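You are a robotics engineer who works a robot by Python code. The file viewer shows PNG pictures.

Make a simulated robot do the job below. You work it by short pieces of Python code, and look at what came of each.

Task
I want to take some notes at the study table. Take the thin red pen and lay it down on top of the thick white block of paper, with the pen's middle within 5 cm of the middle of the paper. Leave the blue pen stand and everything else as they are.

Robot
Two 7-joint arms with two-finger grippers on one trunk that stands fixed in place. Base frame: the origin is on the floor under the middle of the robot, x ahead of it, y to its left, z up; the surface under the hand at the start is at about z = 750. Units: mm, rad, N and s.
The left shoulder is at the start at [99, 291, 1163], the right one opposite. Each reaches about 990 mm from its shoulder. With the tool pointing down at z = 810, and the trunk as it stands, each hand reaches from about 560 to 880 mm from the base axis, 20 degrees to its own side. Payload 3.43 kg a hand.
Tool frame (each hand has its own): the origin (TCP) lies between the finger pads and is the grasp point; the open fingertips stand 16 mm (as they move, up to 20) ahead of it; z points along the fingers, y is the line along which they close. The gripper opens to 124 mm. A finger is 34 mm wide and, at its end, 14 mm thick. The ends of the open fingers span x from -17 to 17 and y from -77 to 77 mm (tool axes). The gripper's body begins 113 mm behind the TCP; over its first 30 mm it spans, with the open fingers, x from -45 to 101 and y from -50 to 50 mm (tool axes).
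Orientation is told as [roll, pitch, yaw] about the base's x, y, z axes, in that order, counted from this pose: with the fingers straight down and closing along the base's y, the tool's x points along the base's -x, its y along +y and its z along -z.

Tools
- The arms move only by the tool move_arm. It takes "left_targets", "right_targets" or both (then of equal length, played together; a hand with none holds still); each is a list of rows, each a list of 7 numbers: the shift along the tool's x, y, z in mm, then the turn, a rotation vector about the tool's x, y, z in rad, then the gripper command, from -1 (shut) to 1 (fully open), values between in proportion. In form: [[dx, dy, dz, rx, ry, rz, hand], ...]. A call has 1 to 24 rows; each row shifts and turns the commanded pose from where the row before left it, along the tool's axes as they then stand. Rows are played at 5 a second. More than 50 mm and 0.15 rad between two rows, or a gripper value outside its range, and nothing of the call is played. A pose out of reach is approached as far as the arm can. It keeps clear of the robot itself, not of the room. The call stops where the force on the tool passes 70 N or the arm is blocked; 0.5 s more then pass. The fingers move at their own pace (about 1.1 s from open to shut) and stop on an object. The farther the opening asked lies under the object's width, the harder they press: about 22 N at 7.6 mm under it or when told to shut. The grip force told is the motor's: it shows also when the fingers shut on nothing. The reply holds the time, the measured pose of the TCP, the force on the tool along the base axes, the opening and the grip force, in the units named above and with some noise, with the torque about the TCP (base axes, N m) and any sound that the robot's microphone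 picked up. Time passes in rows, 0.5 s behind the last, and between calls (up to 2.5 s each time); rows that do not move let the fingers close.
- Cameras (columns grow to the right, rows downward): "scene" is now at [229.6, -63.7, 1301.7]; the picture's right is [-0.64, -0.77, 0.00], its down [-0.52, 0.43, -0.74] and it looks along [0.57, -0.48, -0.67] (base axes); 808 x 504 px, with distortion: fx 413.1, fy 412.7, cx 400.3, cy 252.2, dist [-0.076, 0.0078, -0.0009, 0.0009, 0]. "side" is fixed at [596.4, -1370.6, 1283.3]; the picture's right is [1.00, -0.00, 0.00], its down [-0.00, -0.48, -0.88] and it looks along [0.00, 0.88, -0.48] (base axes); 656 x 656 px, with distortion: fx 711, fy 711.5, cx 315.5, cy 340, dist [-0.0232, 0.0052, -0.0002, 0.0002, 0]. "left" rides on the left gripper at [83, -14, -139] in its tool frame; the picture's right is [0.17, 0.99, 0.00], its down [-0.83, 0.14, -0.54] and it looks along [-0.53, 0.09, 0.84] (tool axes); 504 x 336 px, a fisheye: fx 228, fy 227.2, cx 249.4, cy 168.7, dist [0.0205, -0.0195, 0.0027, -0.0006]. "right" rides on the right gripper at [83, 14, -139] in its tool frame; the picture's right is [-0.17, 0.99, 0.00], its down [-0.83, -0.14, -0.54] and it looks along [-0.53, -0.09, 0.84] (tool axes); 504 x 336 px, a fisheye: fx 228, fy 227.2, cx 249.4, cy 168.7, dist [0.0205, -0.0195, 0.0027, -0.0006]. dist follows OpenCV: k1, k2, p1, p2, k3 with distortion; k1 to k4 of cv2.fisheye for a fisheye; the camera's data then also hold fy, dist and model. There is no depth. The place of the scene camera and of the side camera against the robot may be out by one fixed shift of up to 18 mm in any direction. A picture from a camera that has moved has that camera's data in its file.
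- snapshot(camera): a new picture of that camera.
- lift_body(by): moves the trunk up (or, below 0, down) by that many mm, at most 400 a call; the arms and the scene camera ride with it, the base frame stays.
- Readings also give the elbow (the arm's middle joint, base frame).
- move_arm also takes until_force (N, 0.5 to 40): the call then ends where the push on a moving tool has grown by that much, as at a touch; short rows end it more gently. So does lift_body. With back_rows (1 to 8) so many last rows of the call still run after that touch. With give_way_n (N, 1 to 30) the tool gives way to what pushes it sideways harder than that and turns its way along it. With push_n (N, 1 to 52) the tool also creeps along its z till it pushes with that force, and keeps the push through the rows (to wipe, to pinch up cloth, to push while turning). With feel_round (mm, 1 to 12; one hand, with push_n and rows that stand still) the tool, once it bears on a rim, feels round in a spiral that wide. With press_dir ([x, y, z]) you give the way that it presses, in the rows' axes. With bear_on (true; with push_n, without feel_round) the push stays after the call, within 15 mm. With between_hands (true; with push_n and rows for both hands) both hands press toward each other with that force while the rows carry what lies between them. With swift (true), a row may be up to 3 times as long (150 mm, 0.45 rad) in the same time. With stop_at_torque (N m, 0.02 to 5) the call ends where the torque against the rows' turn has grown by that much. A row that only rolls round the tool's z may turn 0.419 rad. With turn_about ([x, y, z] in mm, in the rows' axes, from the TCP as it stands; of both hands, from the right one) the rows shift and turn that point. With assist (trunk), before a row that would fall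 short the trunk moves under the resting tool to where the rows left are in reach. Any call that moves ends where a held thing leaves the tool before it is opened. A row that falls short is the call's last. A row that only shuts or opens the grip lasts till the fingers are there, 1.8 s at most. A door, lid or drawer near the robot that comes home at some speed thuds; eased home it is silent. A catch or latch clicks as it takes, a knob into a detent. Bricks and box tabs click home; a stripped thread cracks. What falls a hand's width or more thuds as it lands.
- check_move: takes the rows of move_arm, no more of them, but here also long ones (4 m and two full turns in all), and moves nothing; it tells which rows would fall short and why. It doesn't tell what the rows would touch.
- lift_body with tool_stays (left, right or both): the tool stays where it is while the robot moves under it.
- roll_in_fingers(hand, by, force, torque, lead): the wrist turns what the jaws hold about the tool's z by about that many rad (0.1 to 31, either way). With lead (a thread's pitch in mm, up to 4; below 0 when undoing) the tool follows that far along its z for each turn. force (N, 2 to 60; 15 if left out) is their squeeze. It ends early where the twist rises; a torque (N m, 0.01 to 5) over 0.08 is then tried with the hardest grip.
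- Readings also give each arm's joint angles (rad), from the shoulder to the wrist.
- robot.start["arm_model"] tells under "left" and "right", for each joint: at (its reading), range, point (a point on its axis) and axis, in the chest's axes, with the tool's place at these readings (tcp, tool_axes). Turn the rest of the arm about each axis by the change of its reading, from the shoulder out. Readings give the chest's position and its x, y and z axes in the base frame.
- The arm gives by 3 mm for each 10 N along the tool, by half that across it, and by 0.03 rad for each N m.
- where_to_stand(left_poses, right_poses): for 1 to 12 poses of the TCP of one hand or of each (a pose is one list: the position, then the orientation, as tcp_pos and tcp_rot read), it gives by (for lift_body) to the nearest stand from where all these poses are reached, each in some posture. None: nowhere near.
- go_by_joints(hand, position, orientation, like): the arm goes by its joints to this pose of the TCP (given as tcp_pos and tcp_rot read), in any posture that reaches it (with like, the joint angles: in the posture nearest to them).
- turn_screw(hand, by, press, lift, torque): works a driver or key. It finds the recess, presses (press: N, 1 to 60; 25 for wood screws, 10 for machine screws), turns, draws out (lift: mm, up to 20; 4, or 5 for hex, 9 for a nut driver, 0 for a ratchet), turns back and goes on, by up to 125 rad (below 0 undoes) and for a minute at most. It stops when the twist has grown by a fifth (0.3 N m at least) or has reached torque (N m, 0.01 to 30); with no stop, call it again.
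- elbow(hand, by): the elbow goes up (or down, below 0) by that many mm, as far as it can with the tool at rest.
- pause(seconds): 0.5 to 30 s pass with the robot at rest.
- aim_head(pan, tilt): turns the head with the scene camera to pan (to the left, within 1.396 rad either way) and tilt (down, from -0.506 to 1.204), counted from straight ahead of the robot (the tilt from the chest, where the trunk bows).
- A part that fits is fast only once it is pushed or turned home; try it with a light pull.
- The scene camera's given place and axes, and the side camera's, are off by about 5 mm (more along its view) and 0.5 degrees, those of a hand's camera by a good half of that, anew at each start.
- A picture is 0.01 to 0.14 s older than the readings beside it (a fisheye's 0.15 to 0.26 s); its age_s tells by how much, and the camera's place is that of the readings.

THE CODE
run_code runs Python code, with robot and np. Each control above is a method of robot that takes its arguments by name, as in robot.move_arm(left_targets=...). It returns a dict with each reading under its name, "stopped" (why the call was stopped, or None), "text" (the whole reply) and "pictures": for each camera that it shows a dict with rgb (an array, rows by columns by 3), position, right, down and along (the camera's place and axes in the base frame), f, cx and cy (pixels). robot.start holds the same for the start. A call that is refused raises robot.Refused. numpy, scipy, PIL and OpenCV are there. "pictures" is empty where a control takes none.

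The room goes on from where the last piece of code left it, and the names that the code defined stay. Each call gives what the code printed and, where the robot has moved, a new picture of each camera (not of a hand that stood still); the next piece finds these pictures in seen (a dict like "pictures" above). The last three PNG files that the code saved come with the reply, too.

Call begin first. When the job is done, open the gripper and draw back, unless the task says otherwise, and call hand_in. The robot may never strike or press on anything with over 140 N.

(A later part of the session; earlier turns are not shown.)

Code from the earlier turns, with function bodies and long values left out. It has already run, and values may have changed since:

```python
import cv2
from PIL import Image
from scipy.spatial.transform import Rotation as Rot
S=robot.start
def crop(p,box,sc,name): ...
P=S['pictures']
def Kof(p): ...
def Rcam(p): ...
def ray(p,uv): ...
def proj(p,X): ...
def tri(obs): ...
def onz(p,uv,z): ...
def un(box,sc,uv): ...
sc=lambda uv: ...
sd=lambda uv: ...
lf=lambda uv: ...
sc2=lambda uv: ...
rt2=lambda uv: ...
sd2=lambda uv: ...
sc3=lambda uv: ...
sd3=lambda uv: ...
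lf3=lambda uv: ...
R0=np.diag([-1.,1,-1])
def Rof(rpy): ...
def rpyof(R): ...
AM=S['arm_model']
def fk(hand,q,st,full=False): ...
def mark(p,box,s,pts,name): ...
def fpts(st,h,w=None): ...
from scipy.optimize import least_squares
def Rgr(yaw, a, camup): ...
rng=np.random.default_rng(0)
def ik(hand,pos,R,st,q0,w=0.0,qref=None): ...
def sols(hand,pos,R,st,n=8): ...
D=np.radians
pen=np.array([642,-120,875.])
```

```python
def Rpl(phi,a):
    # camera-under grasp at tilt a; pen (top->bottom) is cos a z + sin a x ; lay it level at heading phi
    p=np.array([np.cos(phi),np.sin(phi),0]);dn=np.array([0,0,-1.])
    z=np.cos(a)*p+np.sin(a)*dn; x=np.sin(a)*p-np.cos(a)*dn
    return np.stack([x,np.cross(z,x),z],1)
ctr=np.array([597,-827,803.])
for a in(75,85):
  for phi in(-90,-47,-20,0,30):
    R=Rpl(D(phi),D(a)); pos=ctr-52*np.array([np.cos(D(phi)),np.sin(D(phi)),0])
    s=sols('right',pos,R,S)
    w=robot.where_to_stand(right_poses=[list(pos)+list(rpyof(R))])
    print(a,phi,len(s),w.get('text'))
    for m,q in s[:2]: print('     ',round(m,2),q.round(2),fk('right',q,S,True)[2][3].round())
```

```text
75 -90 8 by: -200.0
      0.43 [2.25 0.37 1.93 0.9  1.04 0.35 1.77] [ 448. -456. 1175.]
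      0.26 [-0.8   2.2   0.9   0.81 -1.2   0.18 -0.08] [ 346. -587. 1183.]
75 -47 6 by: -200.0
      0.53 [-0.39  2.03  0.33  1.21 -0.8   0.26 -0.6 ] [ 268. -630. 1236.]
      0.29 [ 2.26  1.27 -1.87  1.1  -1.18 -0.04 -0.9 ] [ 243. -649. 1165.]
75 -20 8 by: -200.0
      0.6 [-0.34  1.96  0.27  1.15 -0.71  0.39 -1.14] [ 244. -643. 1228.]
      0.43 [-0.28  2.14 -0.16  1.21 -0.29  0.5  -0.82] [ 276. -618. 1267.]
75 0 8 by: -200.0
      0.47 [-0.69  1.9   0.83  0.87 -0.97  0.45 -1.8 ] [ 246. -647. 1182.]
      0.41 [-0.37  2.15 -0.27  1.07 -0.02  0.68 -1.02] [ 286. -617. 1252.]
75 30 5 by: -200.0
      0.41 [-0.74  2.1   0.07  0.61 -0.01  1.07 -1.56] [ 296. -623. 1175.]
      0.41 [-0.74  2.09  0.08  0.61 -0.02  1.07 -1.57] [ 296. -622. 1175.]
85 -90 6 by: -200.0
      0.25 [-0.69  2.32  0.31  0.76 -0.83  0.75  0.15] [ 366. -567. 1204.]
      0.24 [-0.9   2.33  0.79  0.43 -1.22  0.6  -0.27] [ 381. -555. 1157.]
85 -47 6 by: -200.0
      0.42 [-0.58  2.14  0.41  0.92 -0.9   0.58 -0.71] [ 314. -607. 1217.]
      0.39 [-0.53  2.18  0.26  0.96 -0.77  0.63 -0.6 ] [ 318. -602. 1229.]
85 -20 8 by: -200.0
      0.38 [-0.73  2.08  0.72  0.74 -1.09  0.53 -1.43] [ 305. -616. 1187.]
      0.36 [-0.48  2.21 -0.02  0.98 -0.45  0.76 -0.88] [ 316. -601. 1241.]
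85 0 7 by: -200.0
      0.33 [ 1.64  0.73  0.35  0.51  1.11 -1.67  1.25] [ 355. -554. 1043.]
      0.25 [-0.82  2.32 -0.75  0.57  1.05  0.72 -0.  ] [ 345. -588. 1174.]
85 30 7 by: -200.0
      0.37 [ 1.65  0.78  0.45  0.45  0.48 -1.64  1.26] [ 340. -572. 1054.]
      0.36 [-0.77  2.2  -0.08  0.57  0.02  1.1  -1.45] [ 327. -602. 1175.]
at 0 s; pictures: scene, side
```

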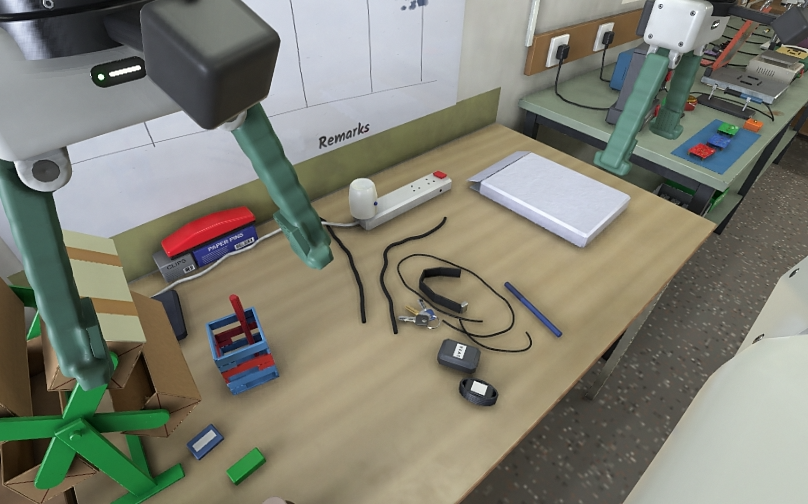

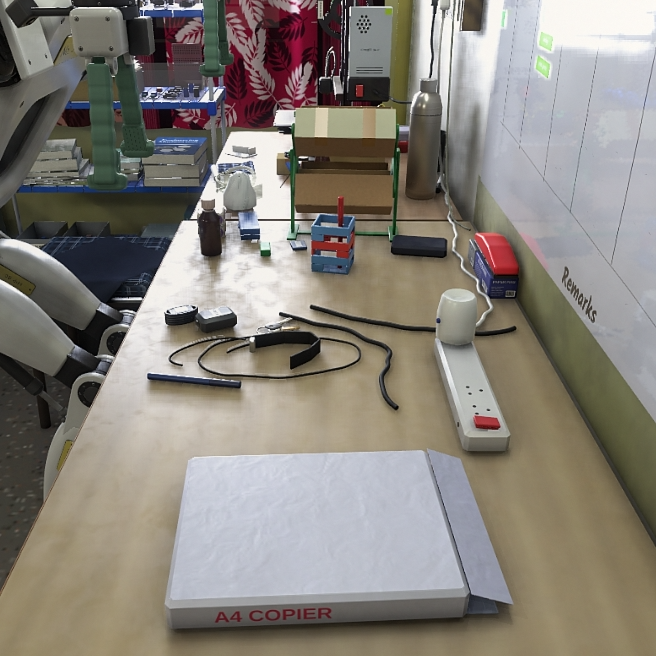

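```python
st=S
def pose(h): return np.array(st[h+'_tcp_pos'],float),Rof(st[h+'_tcp_rot'])
def rows_to(p0,R0_,p1,R1,g,step=40,rstep=.12,n=None,ease=False):
    rv=Rot.from_matrix(R0_.T@R1).as_rotvec(); d=np.array(p1,float)-p0
    if n is None: n=max(1,int(np.ceil(max(np.linalg.norm(d)/step,np.linalg.norm(rv)/rstep))))
    s=np.linspace(0,1,n+1)
    if ease: s=.5-.5*np.cos(np.pi*s)
    rows=[]
    for i in range(n):
        R=R0_@Rot.from_rotvec(rv*s[i]).as_matrix(); ds=s[i+1]-s[i]
        rows.append([float(v) for v in np.r_[R.T@d*ds,rv*ds,g]])
    return rows
def show(h,r=None):
    r=r or st
    print(h,'t',r['t'],'pos',r[h+'_tcp_pos'],'rot',r[h+'_tcp_rot'],'F',r[h+'_contact_force'],'w',r[h+'_grip_width'],'gf',r[h+'_grasp_force'],'\n   q',r[h+'_joint angles'],'elb',r[h+'_elbow'],'chest',r['chest position'],'stop',r['stopped'])
def play(h,rows,**k):
    global st
    for i in range(0,len(rows),24):
        st=robot.move_arm(**{h+'_targets':rows[i:i+24]},**k)
        if st['stopped']: print(st['text']); break
    show(h); return st
def go(h,p1,R1,g,step=40,rstep=.12,n=None,ease=False,**k):
    p0,Ra=pose(h); R1=Ra if R1 is None else R1
    return play(h,rows_to(p0,Ra,p1,R1,g,step,rstep,n,ease),**k)
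def chk(h,wps,g=0):
    p0,Ra=pose(h); rows=[]
    for p1,R1 in wps:
        rows+=rows_to(p0,Ra,p1,R1,g,n=1); p0,Ra=np.array(p1,float),R1
    r=robot.check_move(**{h+'_targets':rows}); print(r['text'])
gw=lambda w:w/62.-1
chk('left',[([430,100,1140],Rof([0,0,0])),([430,260,1140],Rof([0,0,0]))],1)
play('right',[[0,0,0,0,0,0,gw(10)]]*3)
print(st['text'])
mark(st['pictures']['right'],(190,100,310,220),7,fpts(st,'right'),'a.png')
mark(st['pictures']['side'],(70,100,180,210),8,fpts(st,'right'),'b.png')
mark(st['pictures']['scene'],(590,70,700,180),8,fpts(st,'right'),'c.png')
```

```text
left hand would fall short: row 1, 2 (row 1: joint 1, 5, 7 at its end (1 is at the shoulder); short by 46.0 mm and 0.0 rad; another posture of the arm reaches the last pose; with assist the robot looks for a place from which the rows are in reach)
right t 1.8 pos [377.7, -566.2, 1075.8] rot [0.0, -0.002, 0.0] F [-1.4, -0.5, 0.3] w 9.3 gf 0.0 
   q [0.787, 2.21, 0.0, 2.04, -1.431, 0.648, 2.028] elb [90.5, -599.1, 1394.1] chest [82.9, 0.4, 1174.4] stop None
t: 1.8
left_tcp_pos: [428.9, -73.5, 1116.2]
left_tcp_rot: [0.0, -0.001, -0.001]
left_contact_force: [0.8, 0.8, -0.2]
left_mean force: [0.09, -0.08, 0.23]
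left_wrist_torque: [-0.02, -0.02, 0.0]
left_grip_width: 123.9
left_grasp_force: 0.0
left_joint angles: [2.932, -0.122, -1.569, 1.571, -1.459, 0.745, -2.976]
left_elbow: [377.6, 211.8, 1422.9]
right_tcp_pos: [377.7, -566.2, 1075.8]
right_tcp_rot: [0.0, -0.002, 0.0]
right_contact_force: [-1.4, -0.5, 0.3]
right_mean force: [0.13, -0.05, 0.04]
right_wrist_torque: [-0.03, 0.0, -0.06]
right_grip_width: 9.3
right_grasp_force: 0.0
right_joint angles: [0.787, 2.21, 0.0, 2.04, -1.431, 0.648, 2.028]
right_elbow: [90.5, -599.1, 1394.1]
right joints allow a turn about the tool's z of: [0.873, -5.061]
trunk travel left (down, up): [-314.0, 277.0]
chest position: [82.9, 0.4, 1174.4]
chest axes: [[0.8193, 0.0, -0.5733], [0.0, 1.0, 0.0], [0.5733, 0.0, 0.8193]]
head pan, tilt: [-0.696, 0.737]
Traceback (most recent call last):
  File "code8", line 35, in <module>
    mark(st['pictures']['right'],(190,100,310,220),7,fpts(st,'right'),'a.png')
         ~~~~~~~~~~~~~~^^^^^^^^^
KeyError: 'right'
at 2 s; pictures: scene, right, side
```

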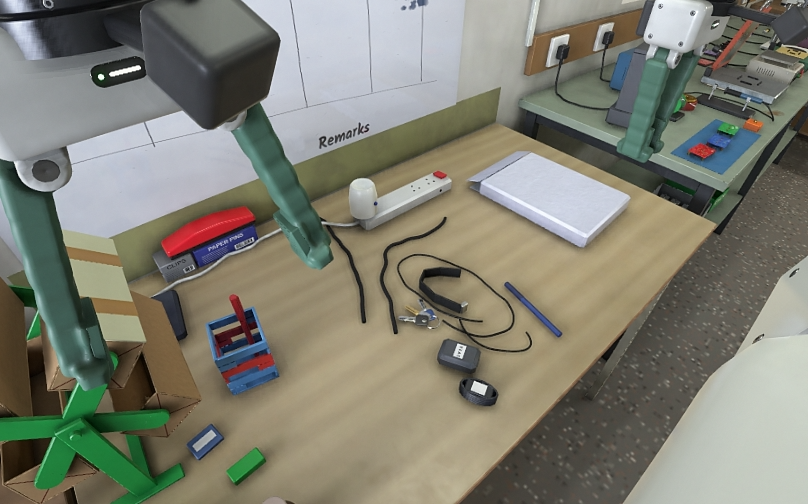

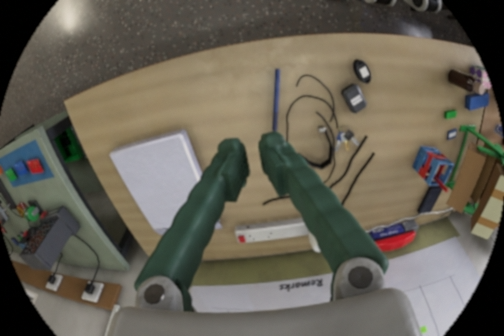

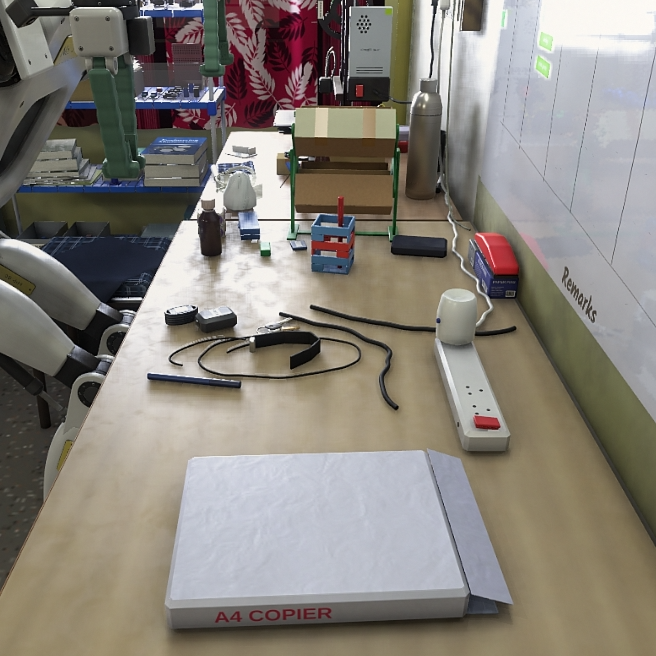

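```python
mark(seen['right'],(190,100,310,220),7,fpts(st,'right'),'a.png')
mark(seen['side'],(70,100,180,210),8,fpts(st,'right'),'b.png')
yaw=D(60);a=D(80)
Rg=Rgr(yaw,a,0); hd=np.array([np.cos(yaw),np.sin(yaw),0])
pre=pen-hd*90
wp=[([500,-420,1060],Rgr(D(30),D(40),0)),(pre+[0,0,120],Rg),(pre,Rg),(pen,Rg),(pen+[0,0,130],Rg),(pre+[0,0,150],Rg)]
chk('right',wp)
for phi in(-90,-47,-20):
    R=Rpl(D(phi),a); pos=ctr-52*np.array([np.cos(D(phi)),np.sin(D(phi)),0])
    print(phi,rpyof(R))
    chk('right',wp+[([560,-520,1000],Rgr(D(100),D(30),0)),(pos+[0,20,100],R),(pos,R)])
```

```text
every row is in reach
-90 [0.         0.17453293 1.57079633]
every row is in reach
-47 [0.         0.17453293 2.32128791]
every row is in reach
-20 [2.22044605e-16 1.74532925e-01 2.79252680e+00]
right hand would fall short: row 8 (row 8: joint 3, 5 at its end (1 is at the shoulder); short by 255.0 mm and 1.1 rad; another posture of the arm reaches the last pose; with assist the robot looks for a place from which the rows are in reach)
at 2 s; pictures: scene, side, a.png, b.png
```

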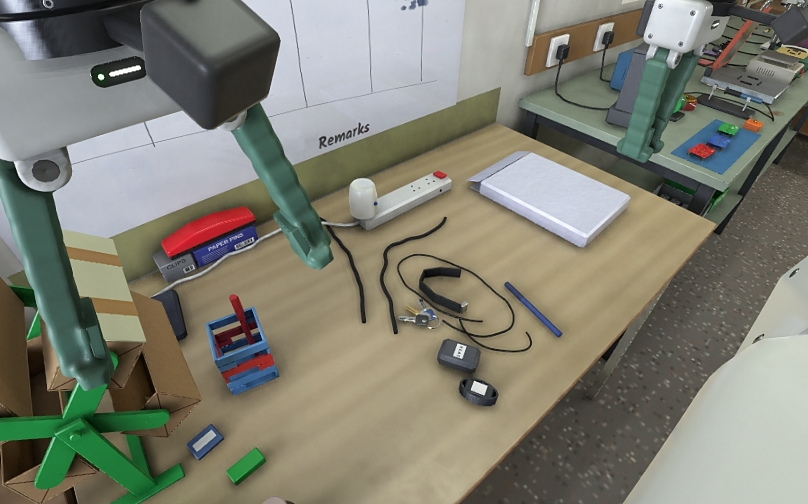

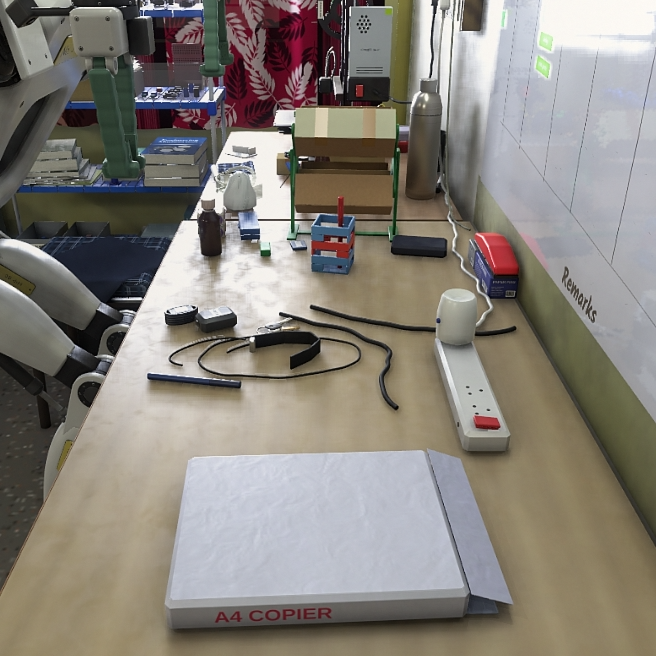

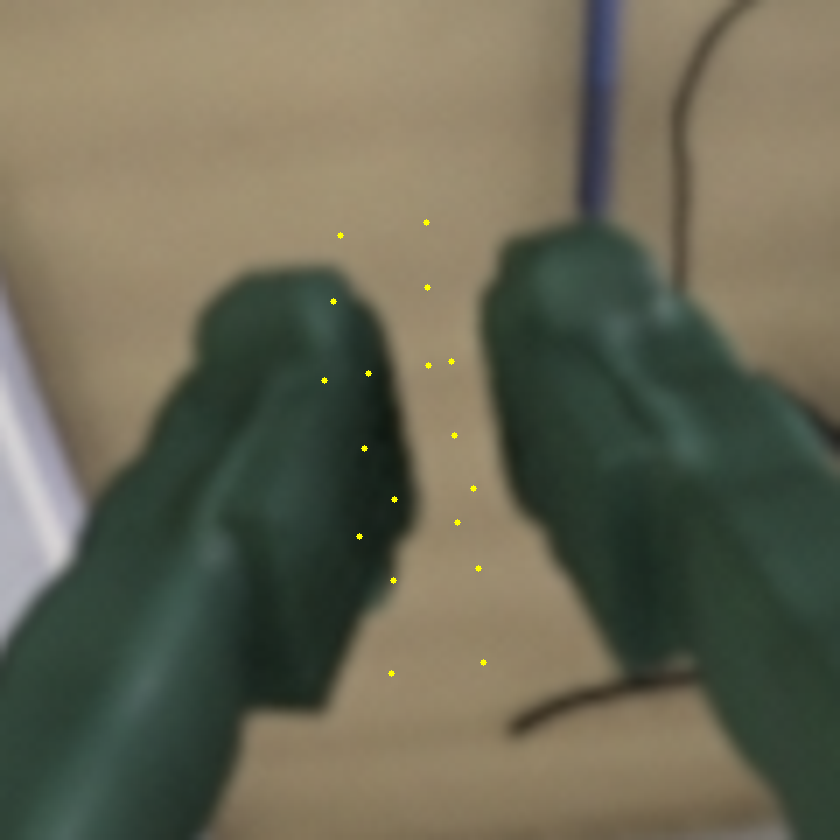

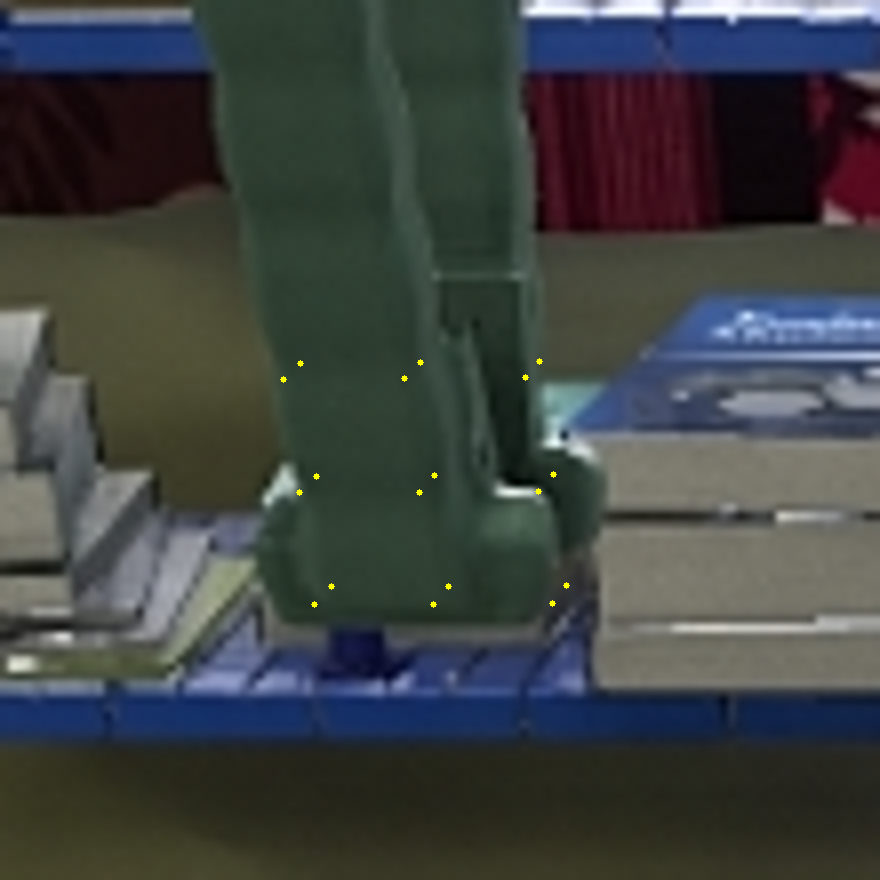

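```python
Rv=Rpl(D(-90),D(75))
chk('right',[([520,-700,1060],Rv),([580,-860,1030],Rv)])
go('right',[520,-700,1060],Rv,gw(10),rstep=.1)
go('right',[580,-860,1030],Rv,gw(10),step=30)
p=robot.snapshot(camera='side'); print(p.keys() if isinstance(p,dict) else p)
ps=p['pictures']['side']
def around(p,X,half,s,pts,name):
    u,v=proj(p,X)[0]; u=int(u);v=int(v)
    box=(u-half,v-half,u+half,v+half); mark(p,box,s,pts,name); print(name,box,s); return box
around(ps,st['right_tcp_pos'],50,9,fpts(st,'right'),'a.png')
```

```text
every row is in reach
right t 5.4 pos [518.9, -701.7, 1059.5] rot [0.004, 0.266, 1.574] F [0.0, 0.0, -0.3] w 9.3 gf 0.1 
   q [0.204, 2.423, 0.01, 1.48, -1.178, 0.555, 0.25] elb [242.2, -542.1, 1416.9] chest [83.0, 0.5, 1174.5] stop None
right t 7.0 pos [583.1, -858.7, 1031.2] rot [-0.003, 0.254, 1.571] F [-0.4, 0.2, -0.5] w 9.3 gf 0.1 
   q [-0.428, 2.454, -0.199, 0.534, -0.864, 1.126, 0.017] elb [367.6, -541.6, 1289.3] chest [83.1, -0.0, 1174.5] stop None
dict_keys(['stopped', 'text', 'taken', 'pictures'])
a.png (248, 259, 348, 359) 9
at 7 s; pictures: scene, right, side, a.png
```

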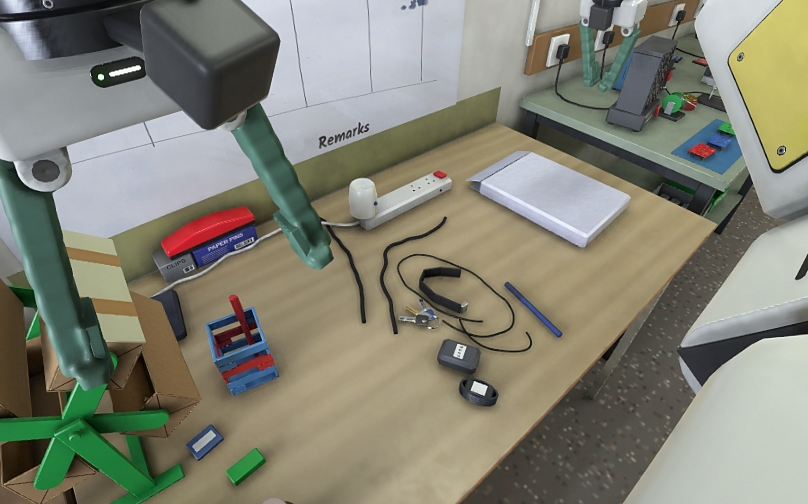

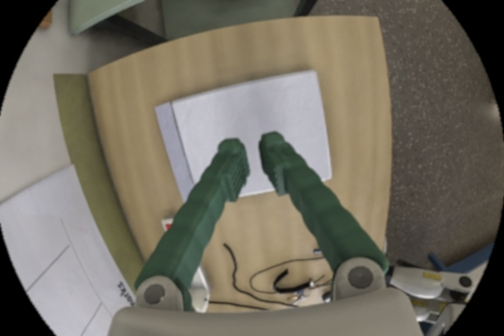

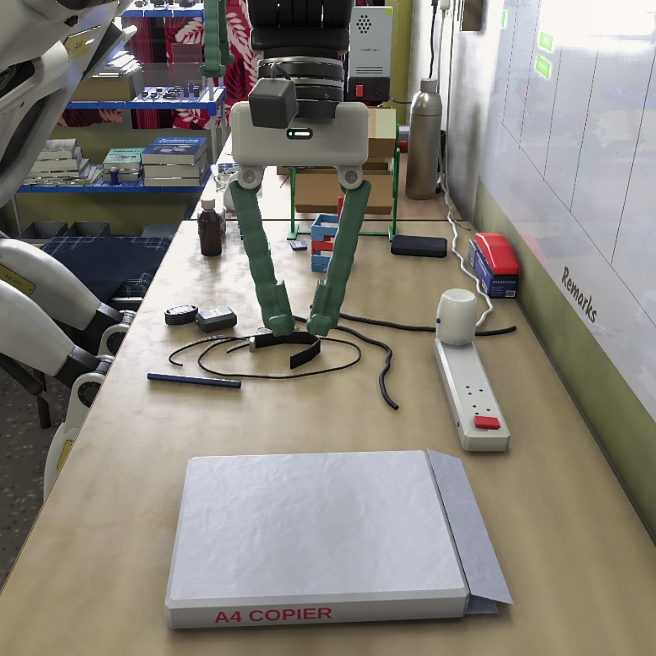

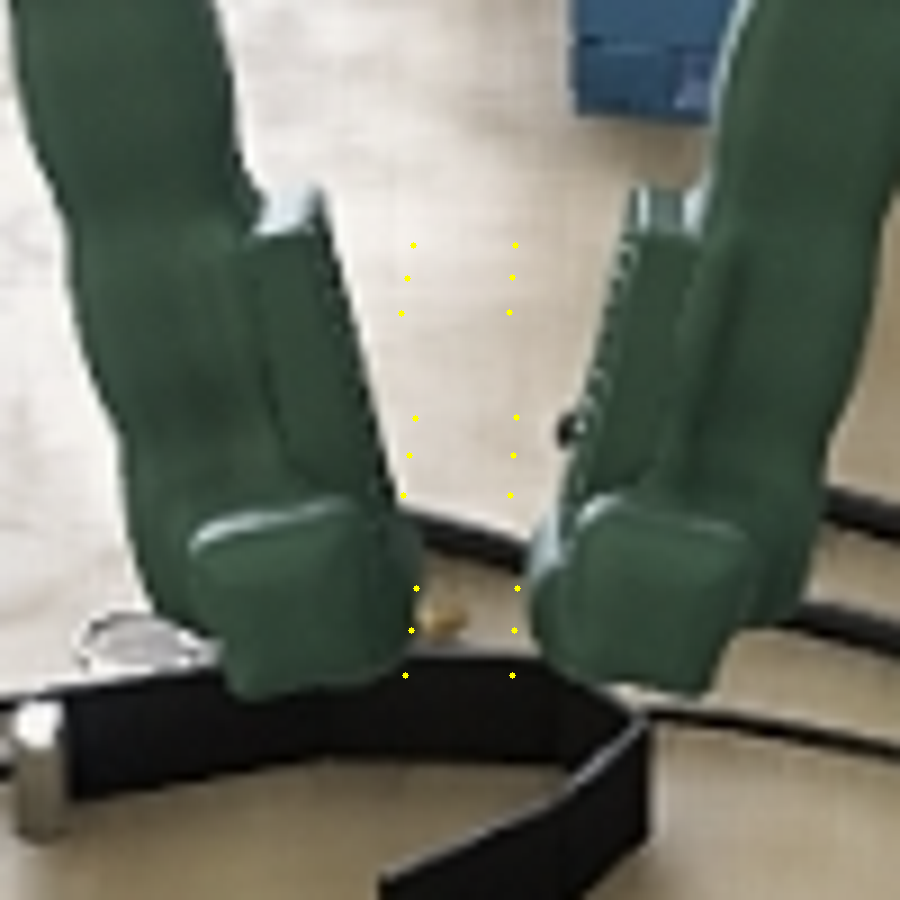

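```python
ps_cal1=(ps,dict(st)); pr_paper=seen['right']
yaw=D(60);a=D(90)
Rg=Rgr(yaw,a,1); hd=np.array([np.cos(yaw),np.sin(yaw),0])
pre=pen-hd*90
Y=lambda d:Rof([0,0,D(d)])
w1=[([540,-650,1040],Y(110)),([560,-480,1030],Rgr(D(20),D(15),1)),([570,-340,1020],Rgr(D(50),D(55),1)),(pre+[0,0,120],Rg),(pre,Rg),(pen,Rg),(pen+[0,0,130],Rg),(pre+[0,0,150],Rg)]
chk('right',w1)
def simpath(wps,q=None,p0=None,Ra=None):
    q=np.array(st['right_joint angles']) if q is None else q
    if p0 is None: p0,Ra=pose('right')
    for p1,R1 in wps:
        p1=np.array(p1,float);rv=Rot.from_matrix(Ra.T@R1).as_rotvec();em=0
        for s in np.linspace(0,1,9)[1:]:
            q,e=ik('right',p0+(p1-p0)*s,Ra@Rot.from_rotvec(rv*s).as_matrix(),st,q,w=.02);em=max(em,e)
        print(p1.round(),q.round(2),round(em,3),fk('right',q,st,True)[2][3].round()); p0,Ra=p1,R1
    return q
simpath(w1)
```

```text
every row is in reach
[ 540. -650. 1040.] [ 0.14  2.43 -0.    1.41 -1.04  0.83 -0.06] 0.0 [ 260. -542. 1408.]
[ 560. -480. 1030.] [ 0.35  2.44  0.05  1.95 -0.64  0.53 -1.02] 0.0 [ 205. -538. 1440.]
[ 570. -340. 1020.] [ 0.46  1.93 -0.03  2.19 -0.23  0.27 -1.53] 0.0 [ 151. -651. 1293.]
[ 597. -198.  995.] [-0.64  2.09  0.47  2.07  0.77  0.2  -1.78] 0.0 [ 302. -618. 1200.]
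[ 597. -198.  875.] [-1.02  2.23  0.54  1.83  0.99  0.25 -1.84] 0.0 [ 346. -585. 1120.]
[ 642. -120.  875.] [-1.06  2.42  0.65  1.74  0.95  0.11 -1.79] 0.0 [ 396. -532. 1106.]
[ 642. -120. 1005.] [-0.73  2.3   0.63  1.99  0.77  0.03 -1.71] 0.0 [ 369. -565. 1200.]
[ 597. -198. 1025.] [-0.56  2.05  0.49  2.11  0.68  0.2  -1.75] 0.0 [ 285. -626. 1211.]
at 7 s; pictures: scene, side
```

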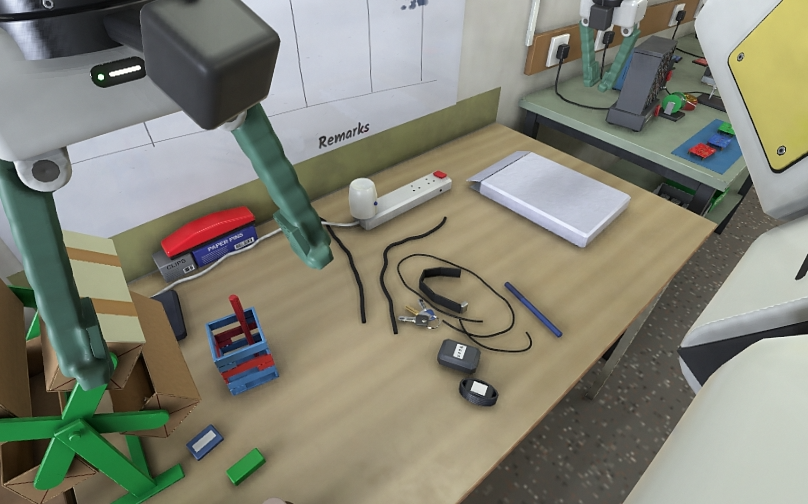

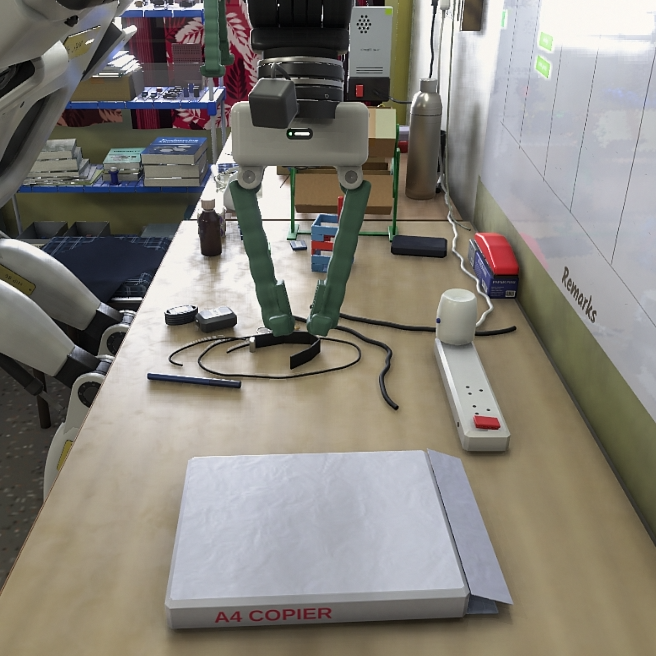

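```python
back=[([570,-340,1020],Rgr(D(50),D(55),1)),([560,-480,1030],Rgr(D(20),D(15),1)),([540,-620,1000],Y(110)),([540,-700,930],Y(40))]
for phi in(0,-25,-47):
    pos=ctr-52*np.array([np.cos(D(phi)),np.sin(D(phi)),0])
    print(phi); chk('right',w1+back+[(pos+[0,0,70],Y(phi)),(pos,Y(phi))])
for p1,R1 in w1[:4]:
    go('right',p1,R1,gw(40),step=35,rstep=.1)
    if st['stopped']: break
```

```text
0
every row is in reach
-25
every row is in reach
-47
every row is in reach
right t 8.9 pos [538.6, -652.9, 1036.2] rot [0.001, 0.005, 1.919] F [0.0, 0.2, -0.1] w 40.0 gf 0.0 
   q [0.134, 2.407, 0.028, 1.403, -1.082, 0.805, -0.077] elb [260.3, -548.7, 1401.9] chest [83.3, -0.0, 1174.5] stop None
right t 12.6 pos [559.6, -477.8, 1031.1] rot [-0.006, 0.26, -2.793] F [-0.5, -0.6, -0.5] w 40.0 gf 0.0 
   q [0.335, 2.36, 0.157, 1.939, -0.782, 0.511, -1.056] elb [203.5, -559.6, 1421.9] chest [82.9, 0.2, 1174.6] stop None
right t 14.9 pos [570.8, -338.8, 1019.6] rot [0.0, 0.955, -2.271] F [-0.3, 0.9, 0.3] w 40.0 gf 0.2 
   q [0.44, 1.836, 0.091, 2.187, -0.374, 0.258, -1.552] elb [149.8, -661.6, 1259.3] chest [83.1, 0.5, 1174.6] stop None
right t 16.7 pos [598.5, -200.6, 995.9] rot [2.391, 1.566, 0.296] F [0.2, -0.1, -0.6] w 40.0 gf 0.0 
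   q [-0.661, 2.075, 0.508, 2.061, 0.745, 0.216, -1.789] elb [297.2, -621.4, 1198.6] chest [83.1, 0.4, 1174.6] stop None
at 17 s; pictures: scene, right, side
```

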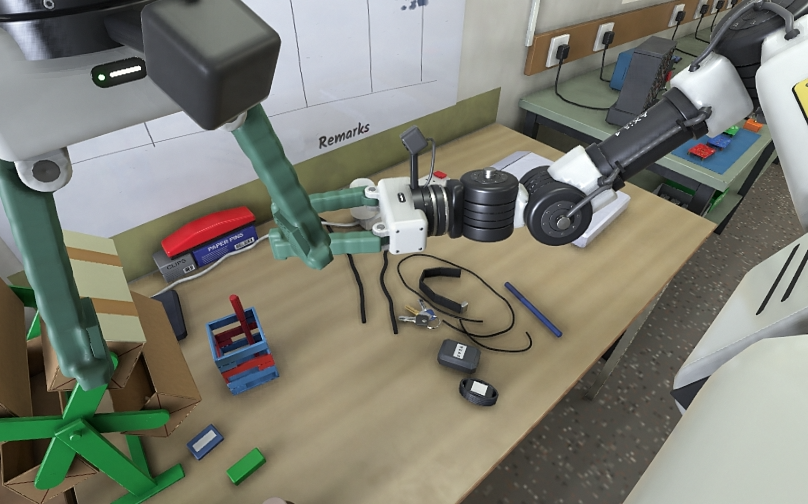

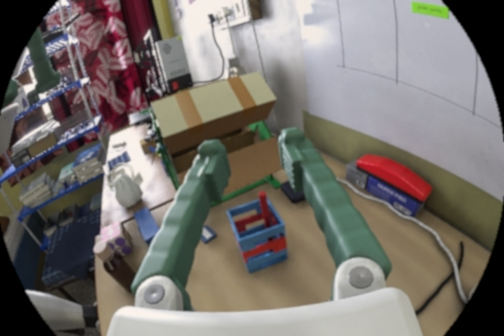

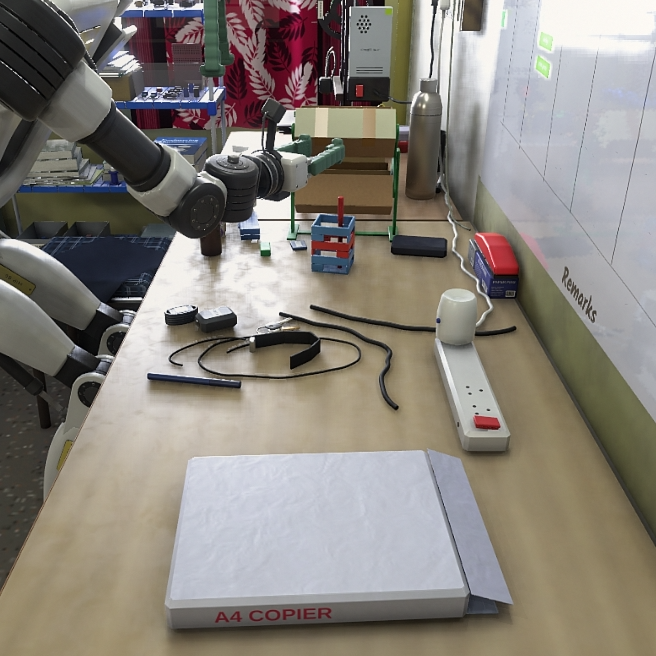

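```python
def settle(t=.5):
    global st
    st=robot.pause(seconds=t); show('right')
def snap(c): return robot.snapshot(camera=c)['pictures'][c]
settle()
r1=snap('right')
go('right',pre+[0,0,5],Rg,gw(40),step=15)
settle()
r2=snap('right'); l2=snap('left'); s2=snap('scene')
print(pose('right'))
ptop=np.array([641.7,-120.3,894.2]); pp=[ptop,ptop-[0,0,50],ptop-[0,0,140]]
b1=around(r1,ptop-[0,0,50],55,8,pp,'a.png')
b2=around(r2,ptop-[0,0,50],70,6,pp,'b.png')
b3=around(l2,ptop-[20,40,20],55,8,pp+fpts(st,'right'),'c.png')
```

```text
right t 17.2 pos [598.2, -201.0, 995.6] rot [2.439, 1.566, 0.345] F [0.2, -0.4, 0.4] w 40.0 gf 0.0 
   q [-0.663, 2.075, 0.508, 2.061, 0.745, 0.216, -1.791] elb [298.0, -620.2, 1193.3] chest [82.9, 0.4, 1174.6] stop None
right t 19.1 pos [595.2, -195.0, 880.7] rot [1.0, 1.568, -1.093] F [0.5, -0.1, 0.1] w 40.0 gf 0.0 
   q [-1.016, 2.217, 0.559, 1.85, 0.96, 0.253, -1.859] elb [342.3, -587.6, 1124.6] chest [83.1, 0.3, 1174.6] stop None
right t 19.6 pos [595.1, -194.9, 880.9] rot [0.668, 1.568, -1.424] F [0.4, 0.7, 0.3] w 40.0 gf 0.0 
   q [-1.014, 2.215, 0.557, 1.852, 0.958, 0.25, -1.861] elb [342.3, -587.6, 1124.6] chest [82.9, 0.4, 1174.6] stop None
(array([ 595.1, -194.9,  880.9]), array([[-4.09017269e-04,  8.67220116e-01,  4.97924797e-01],
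       [ 2.76624801e-03, -4.97921953e-01,  8.67217433e-01],
       [ 9.99996090e-01,  1.73209038e-03, -2.19528724e-03]]))
a.png (210, 166, 320, 276) 8
b.png (187, 80, 327, 220) 6
c.png (137, 120, 247, 230) 8
at 20 s; pictures: scene, right, side, a.png, b.png, c.png
```

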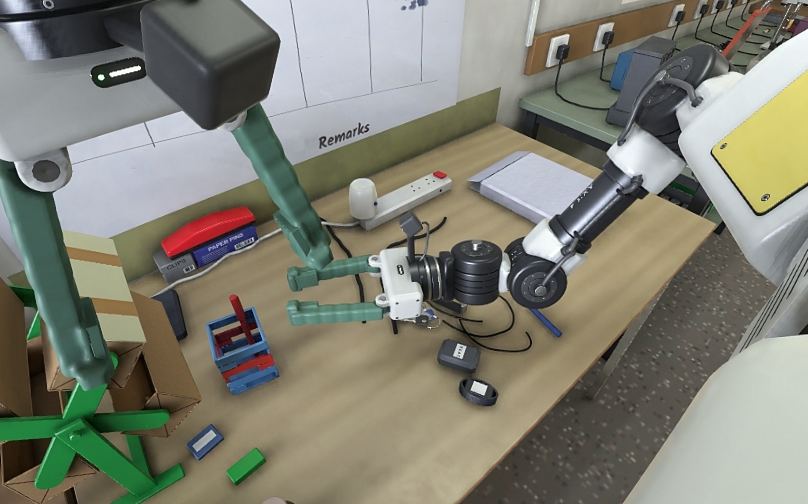

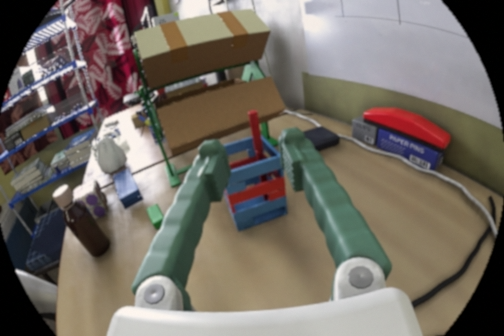

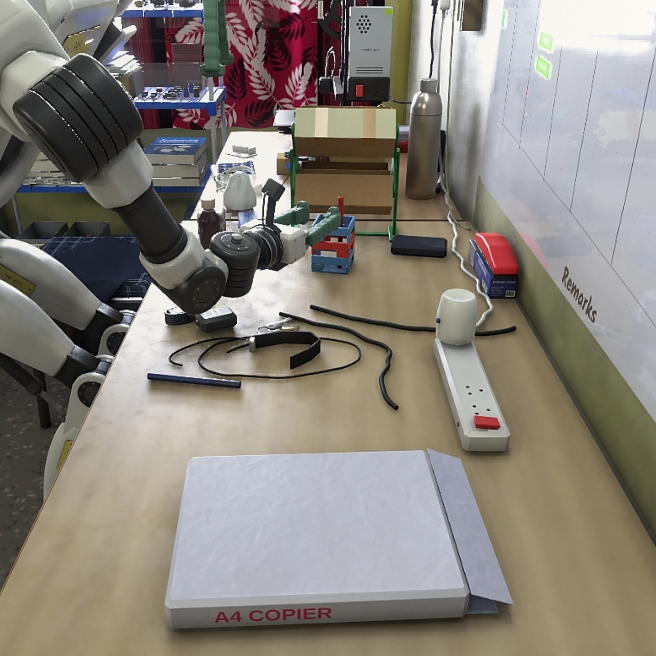

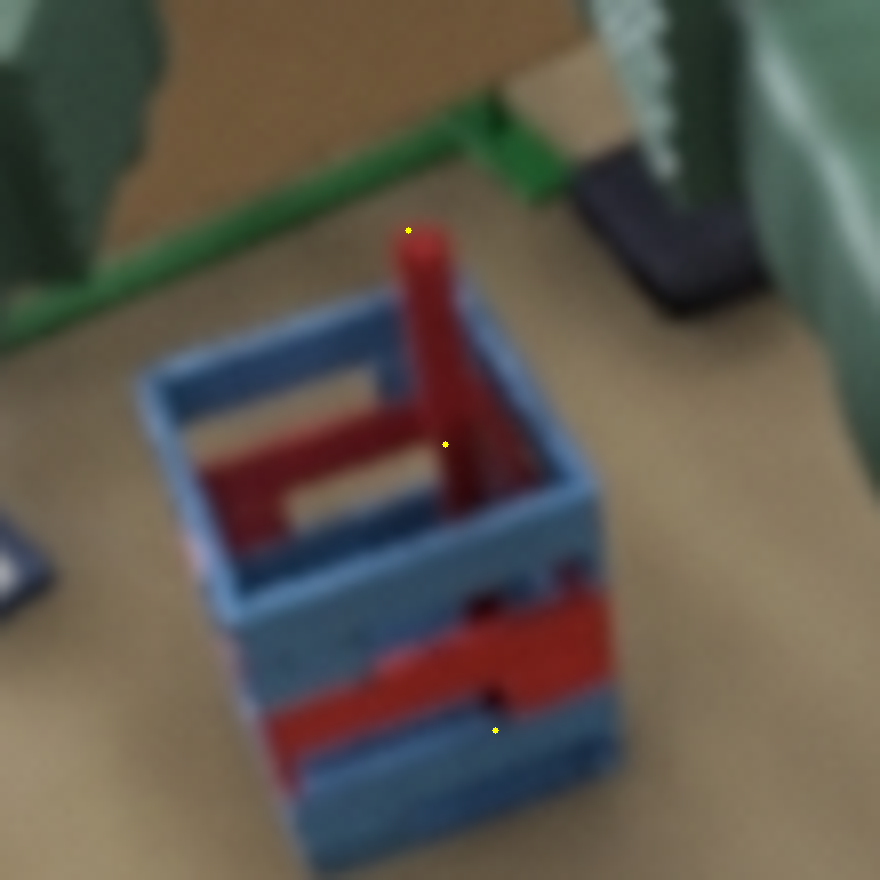

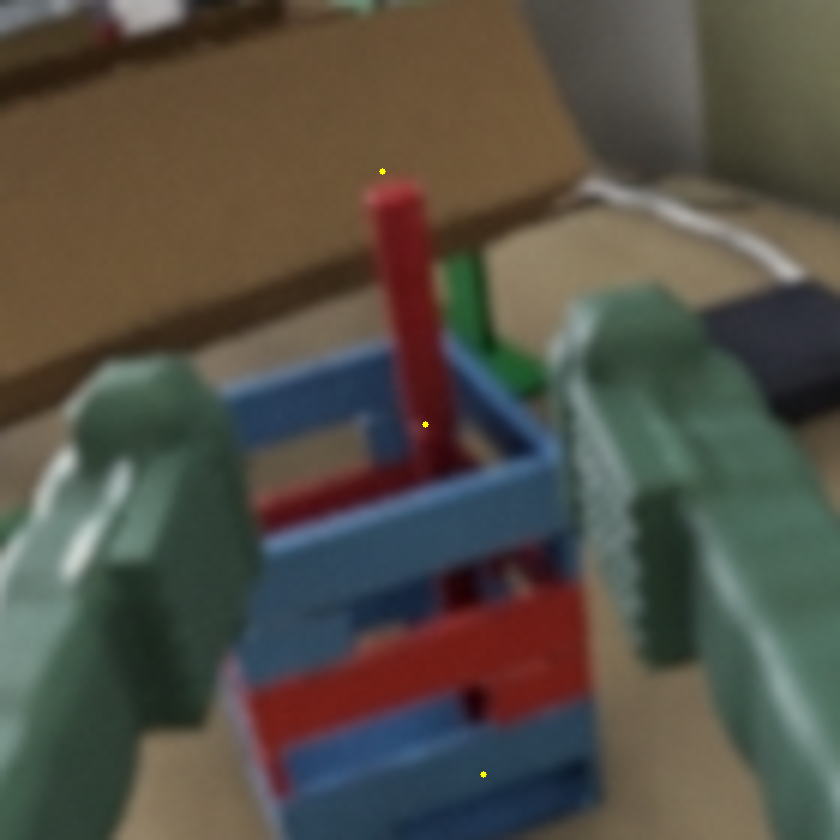

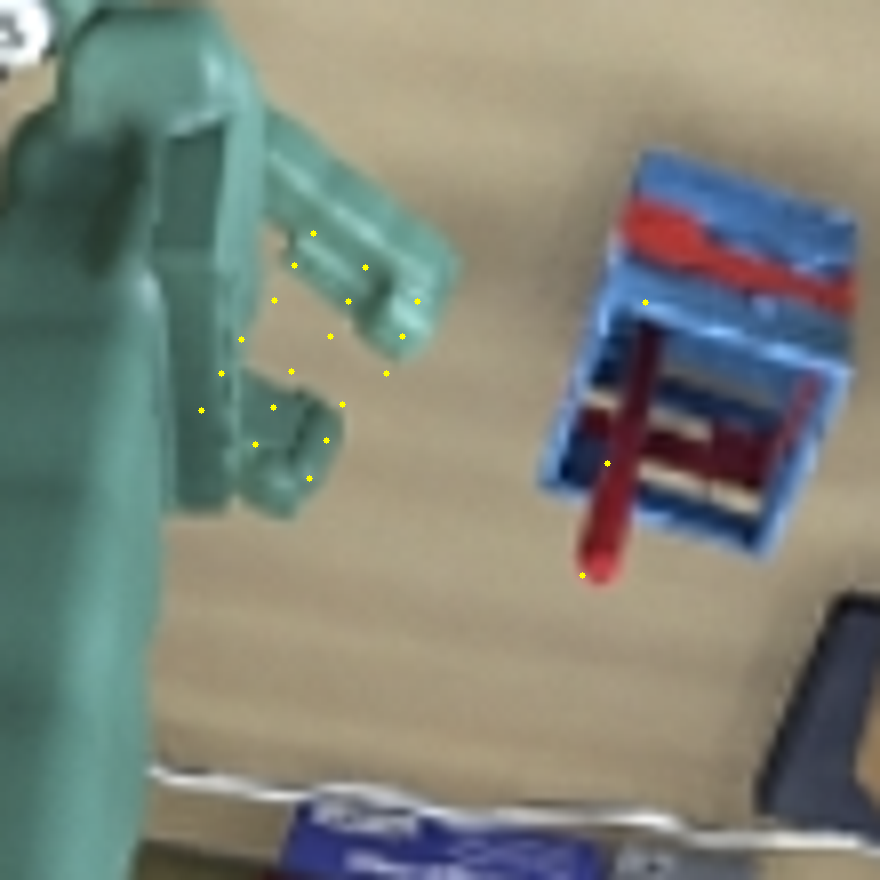

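```python
print(tri([(r1,un(b1,8,(423,241))),(r2,un(b2,6,(394,194)))]))
print(tri([(r1,un(b1,8,(423,241))),(r2,un(b2,6,(394,194))),(l2,un(b3,8,(596,565)))]))
tgt=np.array([642,-120,876.])
go('right',tgt-hd*35,Rg,gw(40),step=10,until_force=4)
settle()
r3=snap('right'); l3=snap('left'); s3=snap('scene')
tc=np.array(st['right_tcp_pos'])
b1=around(r3,tc,65,7,pp+fpts(st,'right'),'a.png')
b2=around(s3,tc+hd*15,50,9,pp+fpts(st,'right'),'b.png')
b3=around(l3,tc+hd*15,40,11,pp+fpts(st,'right'),'c.png')
```

```text
(array([ 644.9, -118. ,  888.6]), [0.3, 0.3])
(array([ 644.6, -117.5,  887.9]), [0.8, 0.6, 1.2])
right t 22.2 pos [625.9, -150.2, 876.2] rot [0.541, 1.567, -1.555] F [0.0, -0.5, -0.1] w 40.0 gf 0.0 
   q [-1.052, 2.334, 0.627, 1.782, 0.948, 0.168, -1.819] elb [376.3, -554.6, 1111.9] chest [82.9, 0.4, 1174.6] stop None
right t 22.7 pos [625.9, -150.3, 876.2] rot [0.613, 1.566, -1.48] F [-0.4, -0.7, 0.9] w 40.0 gf 0.0 
   q [-1.052, 2.334, 0.627, 1.782, 0.948, 0.168, -1.819] elb [376.3, -554.6, 1111.9] chest [82.9, 0.4, 1174.6] stop None
a.png (183, 99, 313, 229) 7
b.png (200, 257, 300, 357) 9
c.png (162, 141, 242, 221) 11
at 23 s; pictures: scene, right, side, a.png, b.png, c.png
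```

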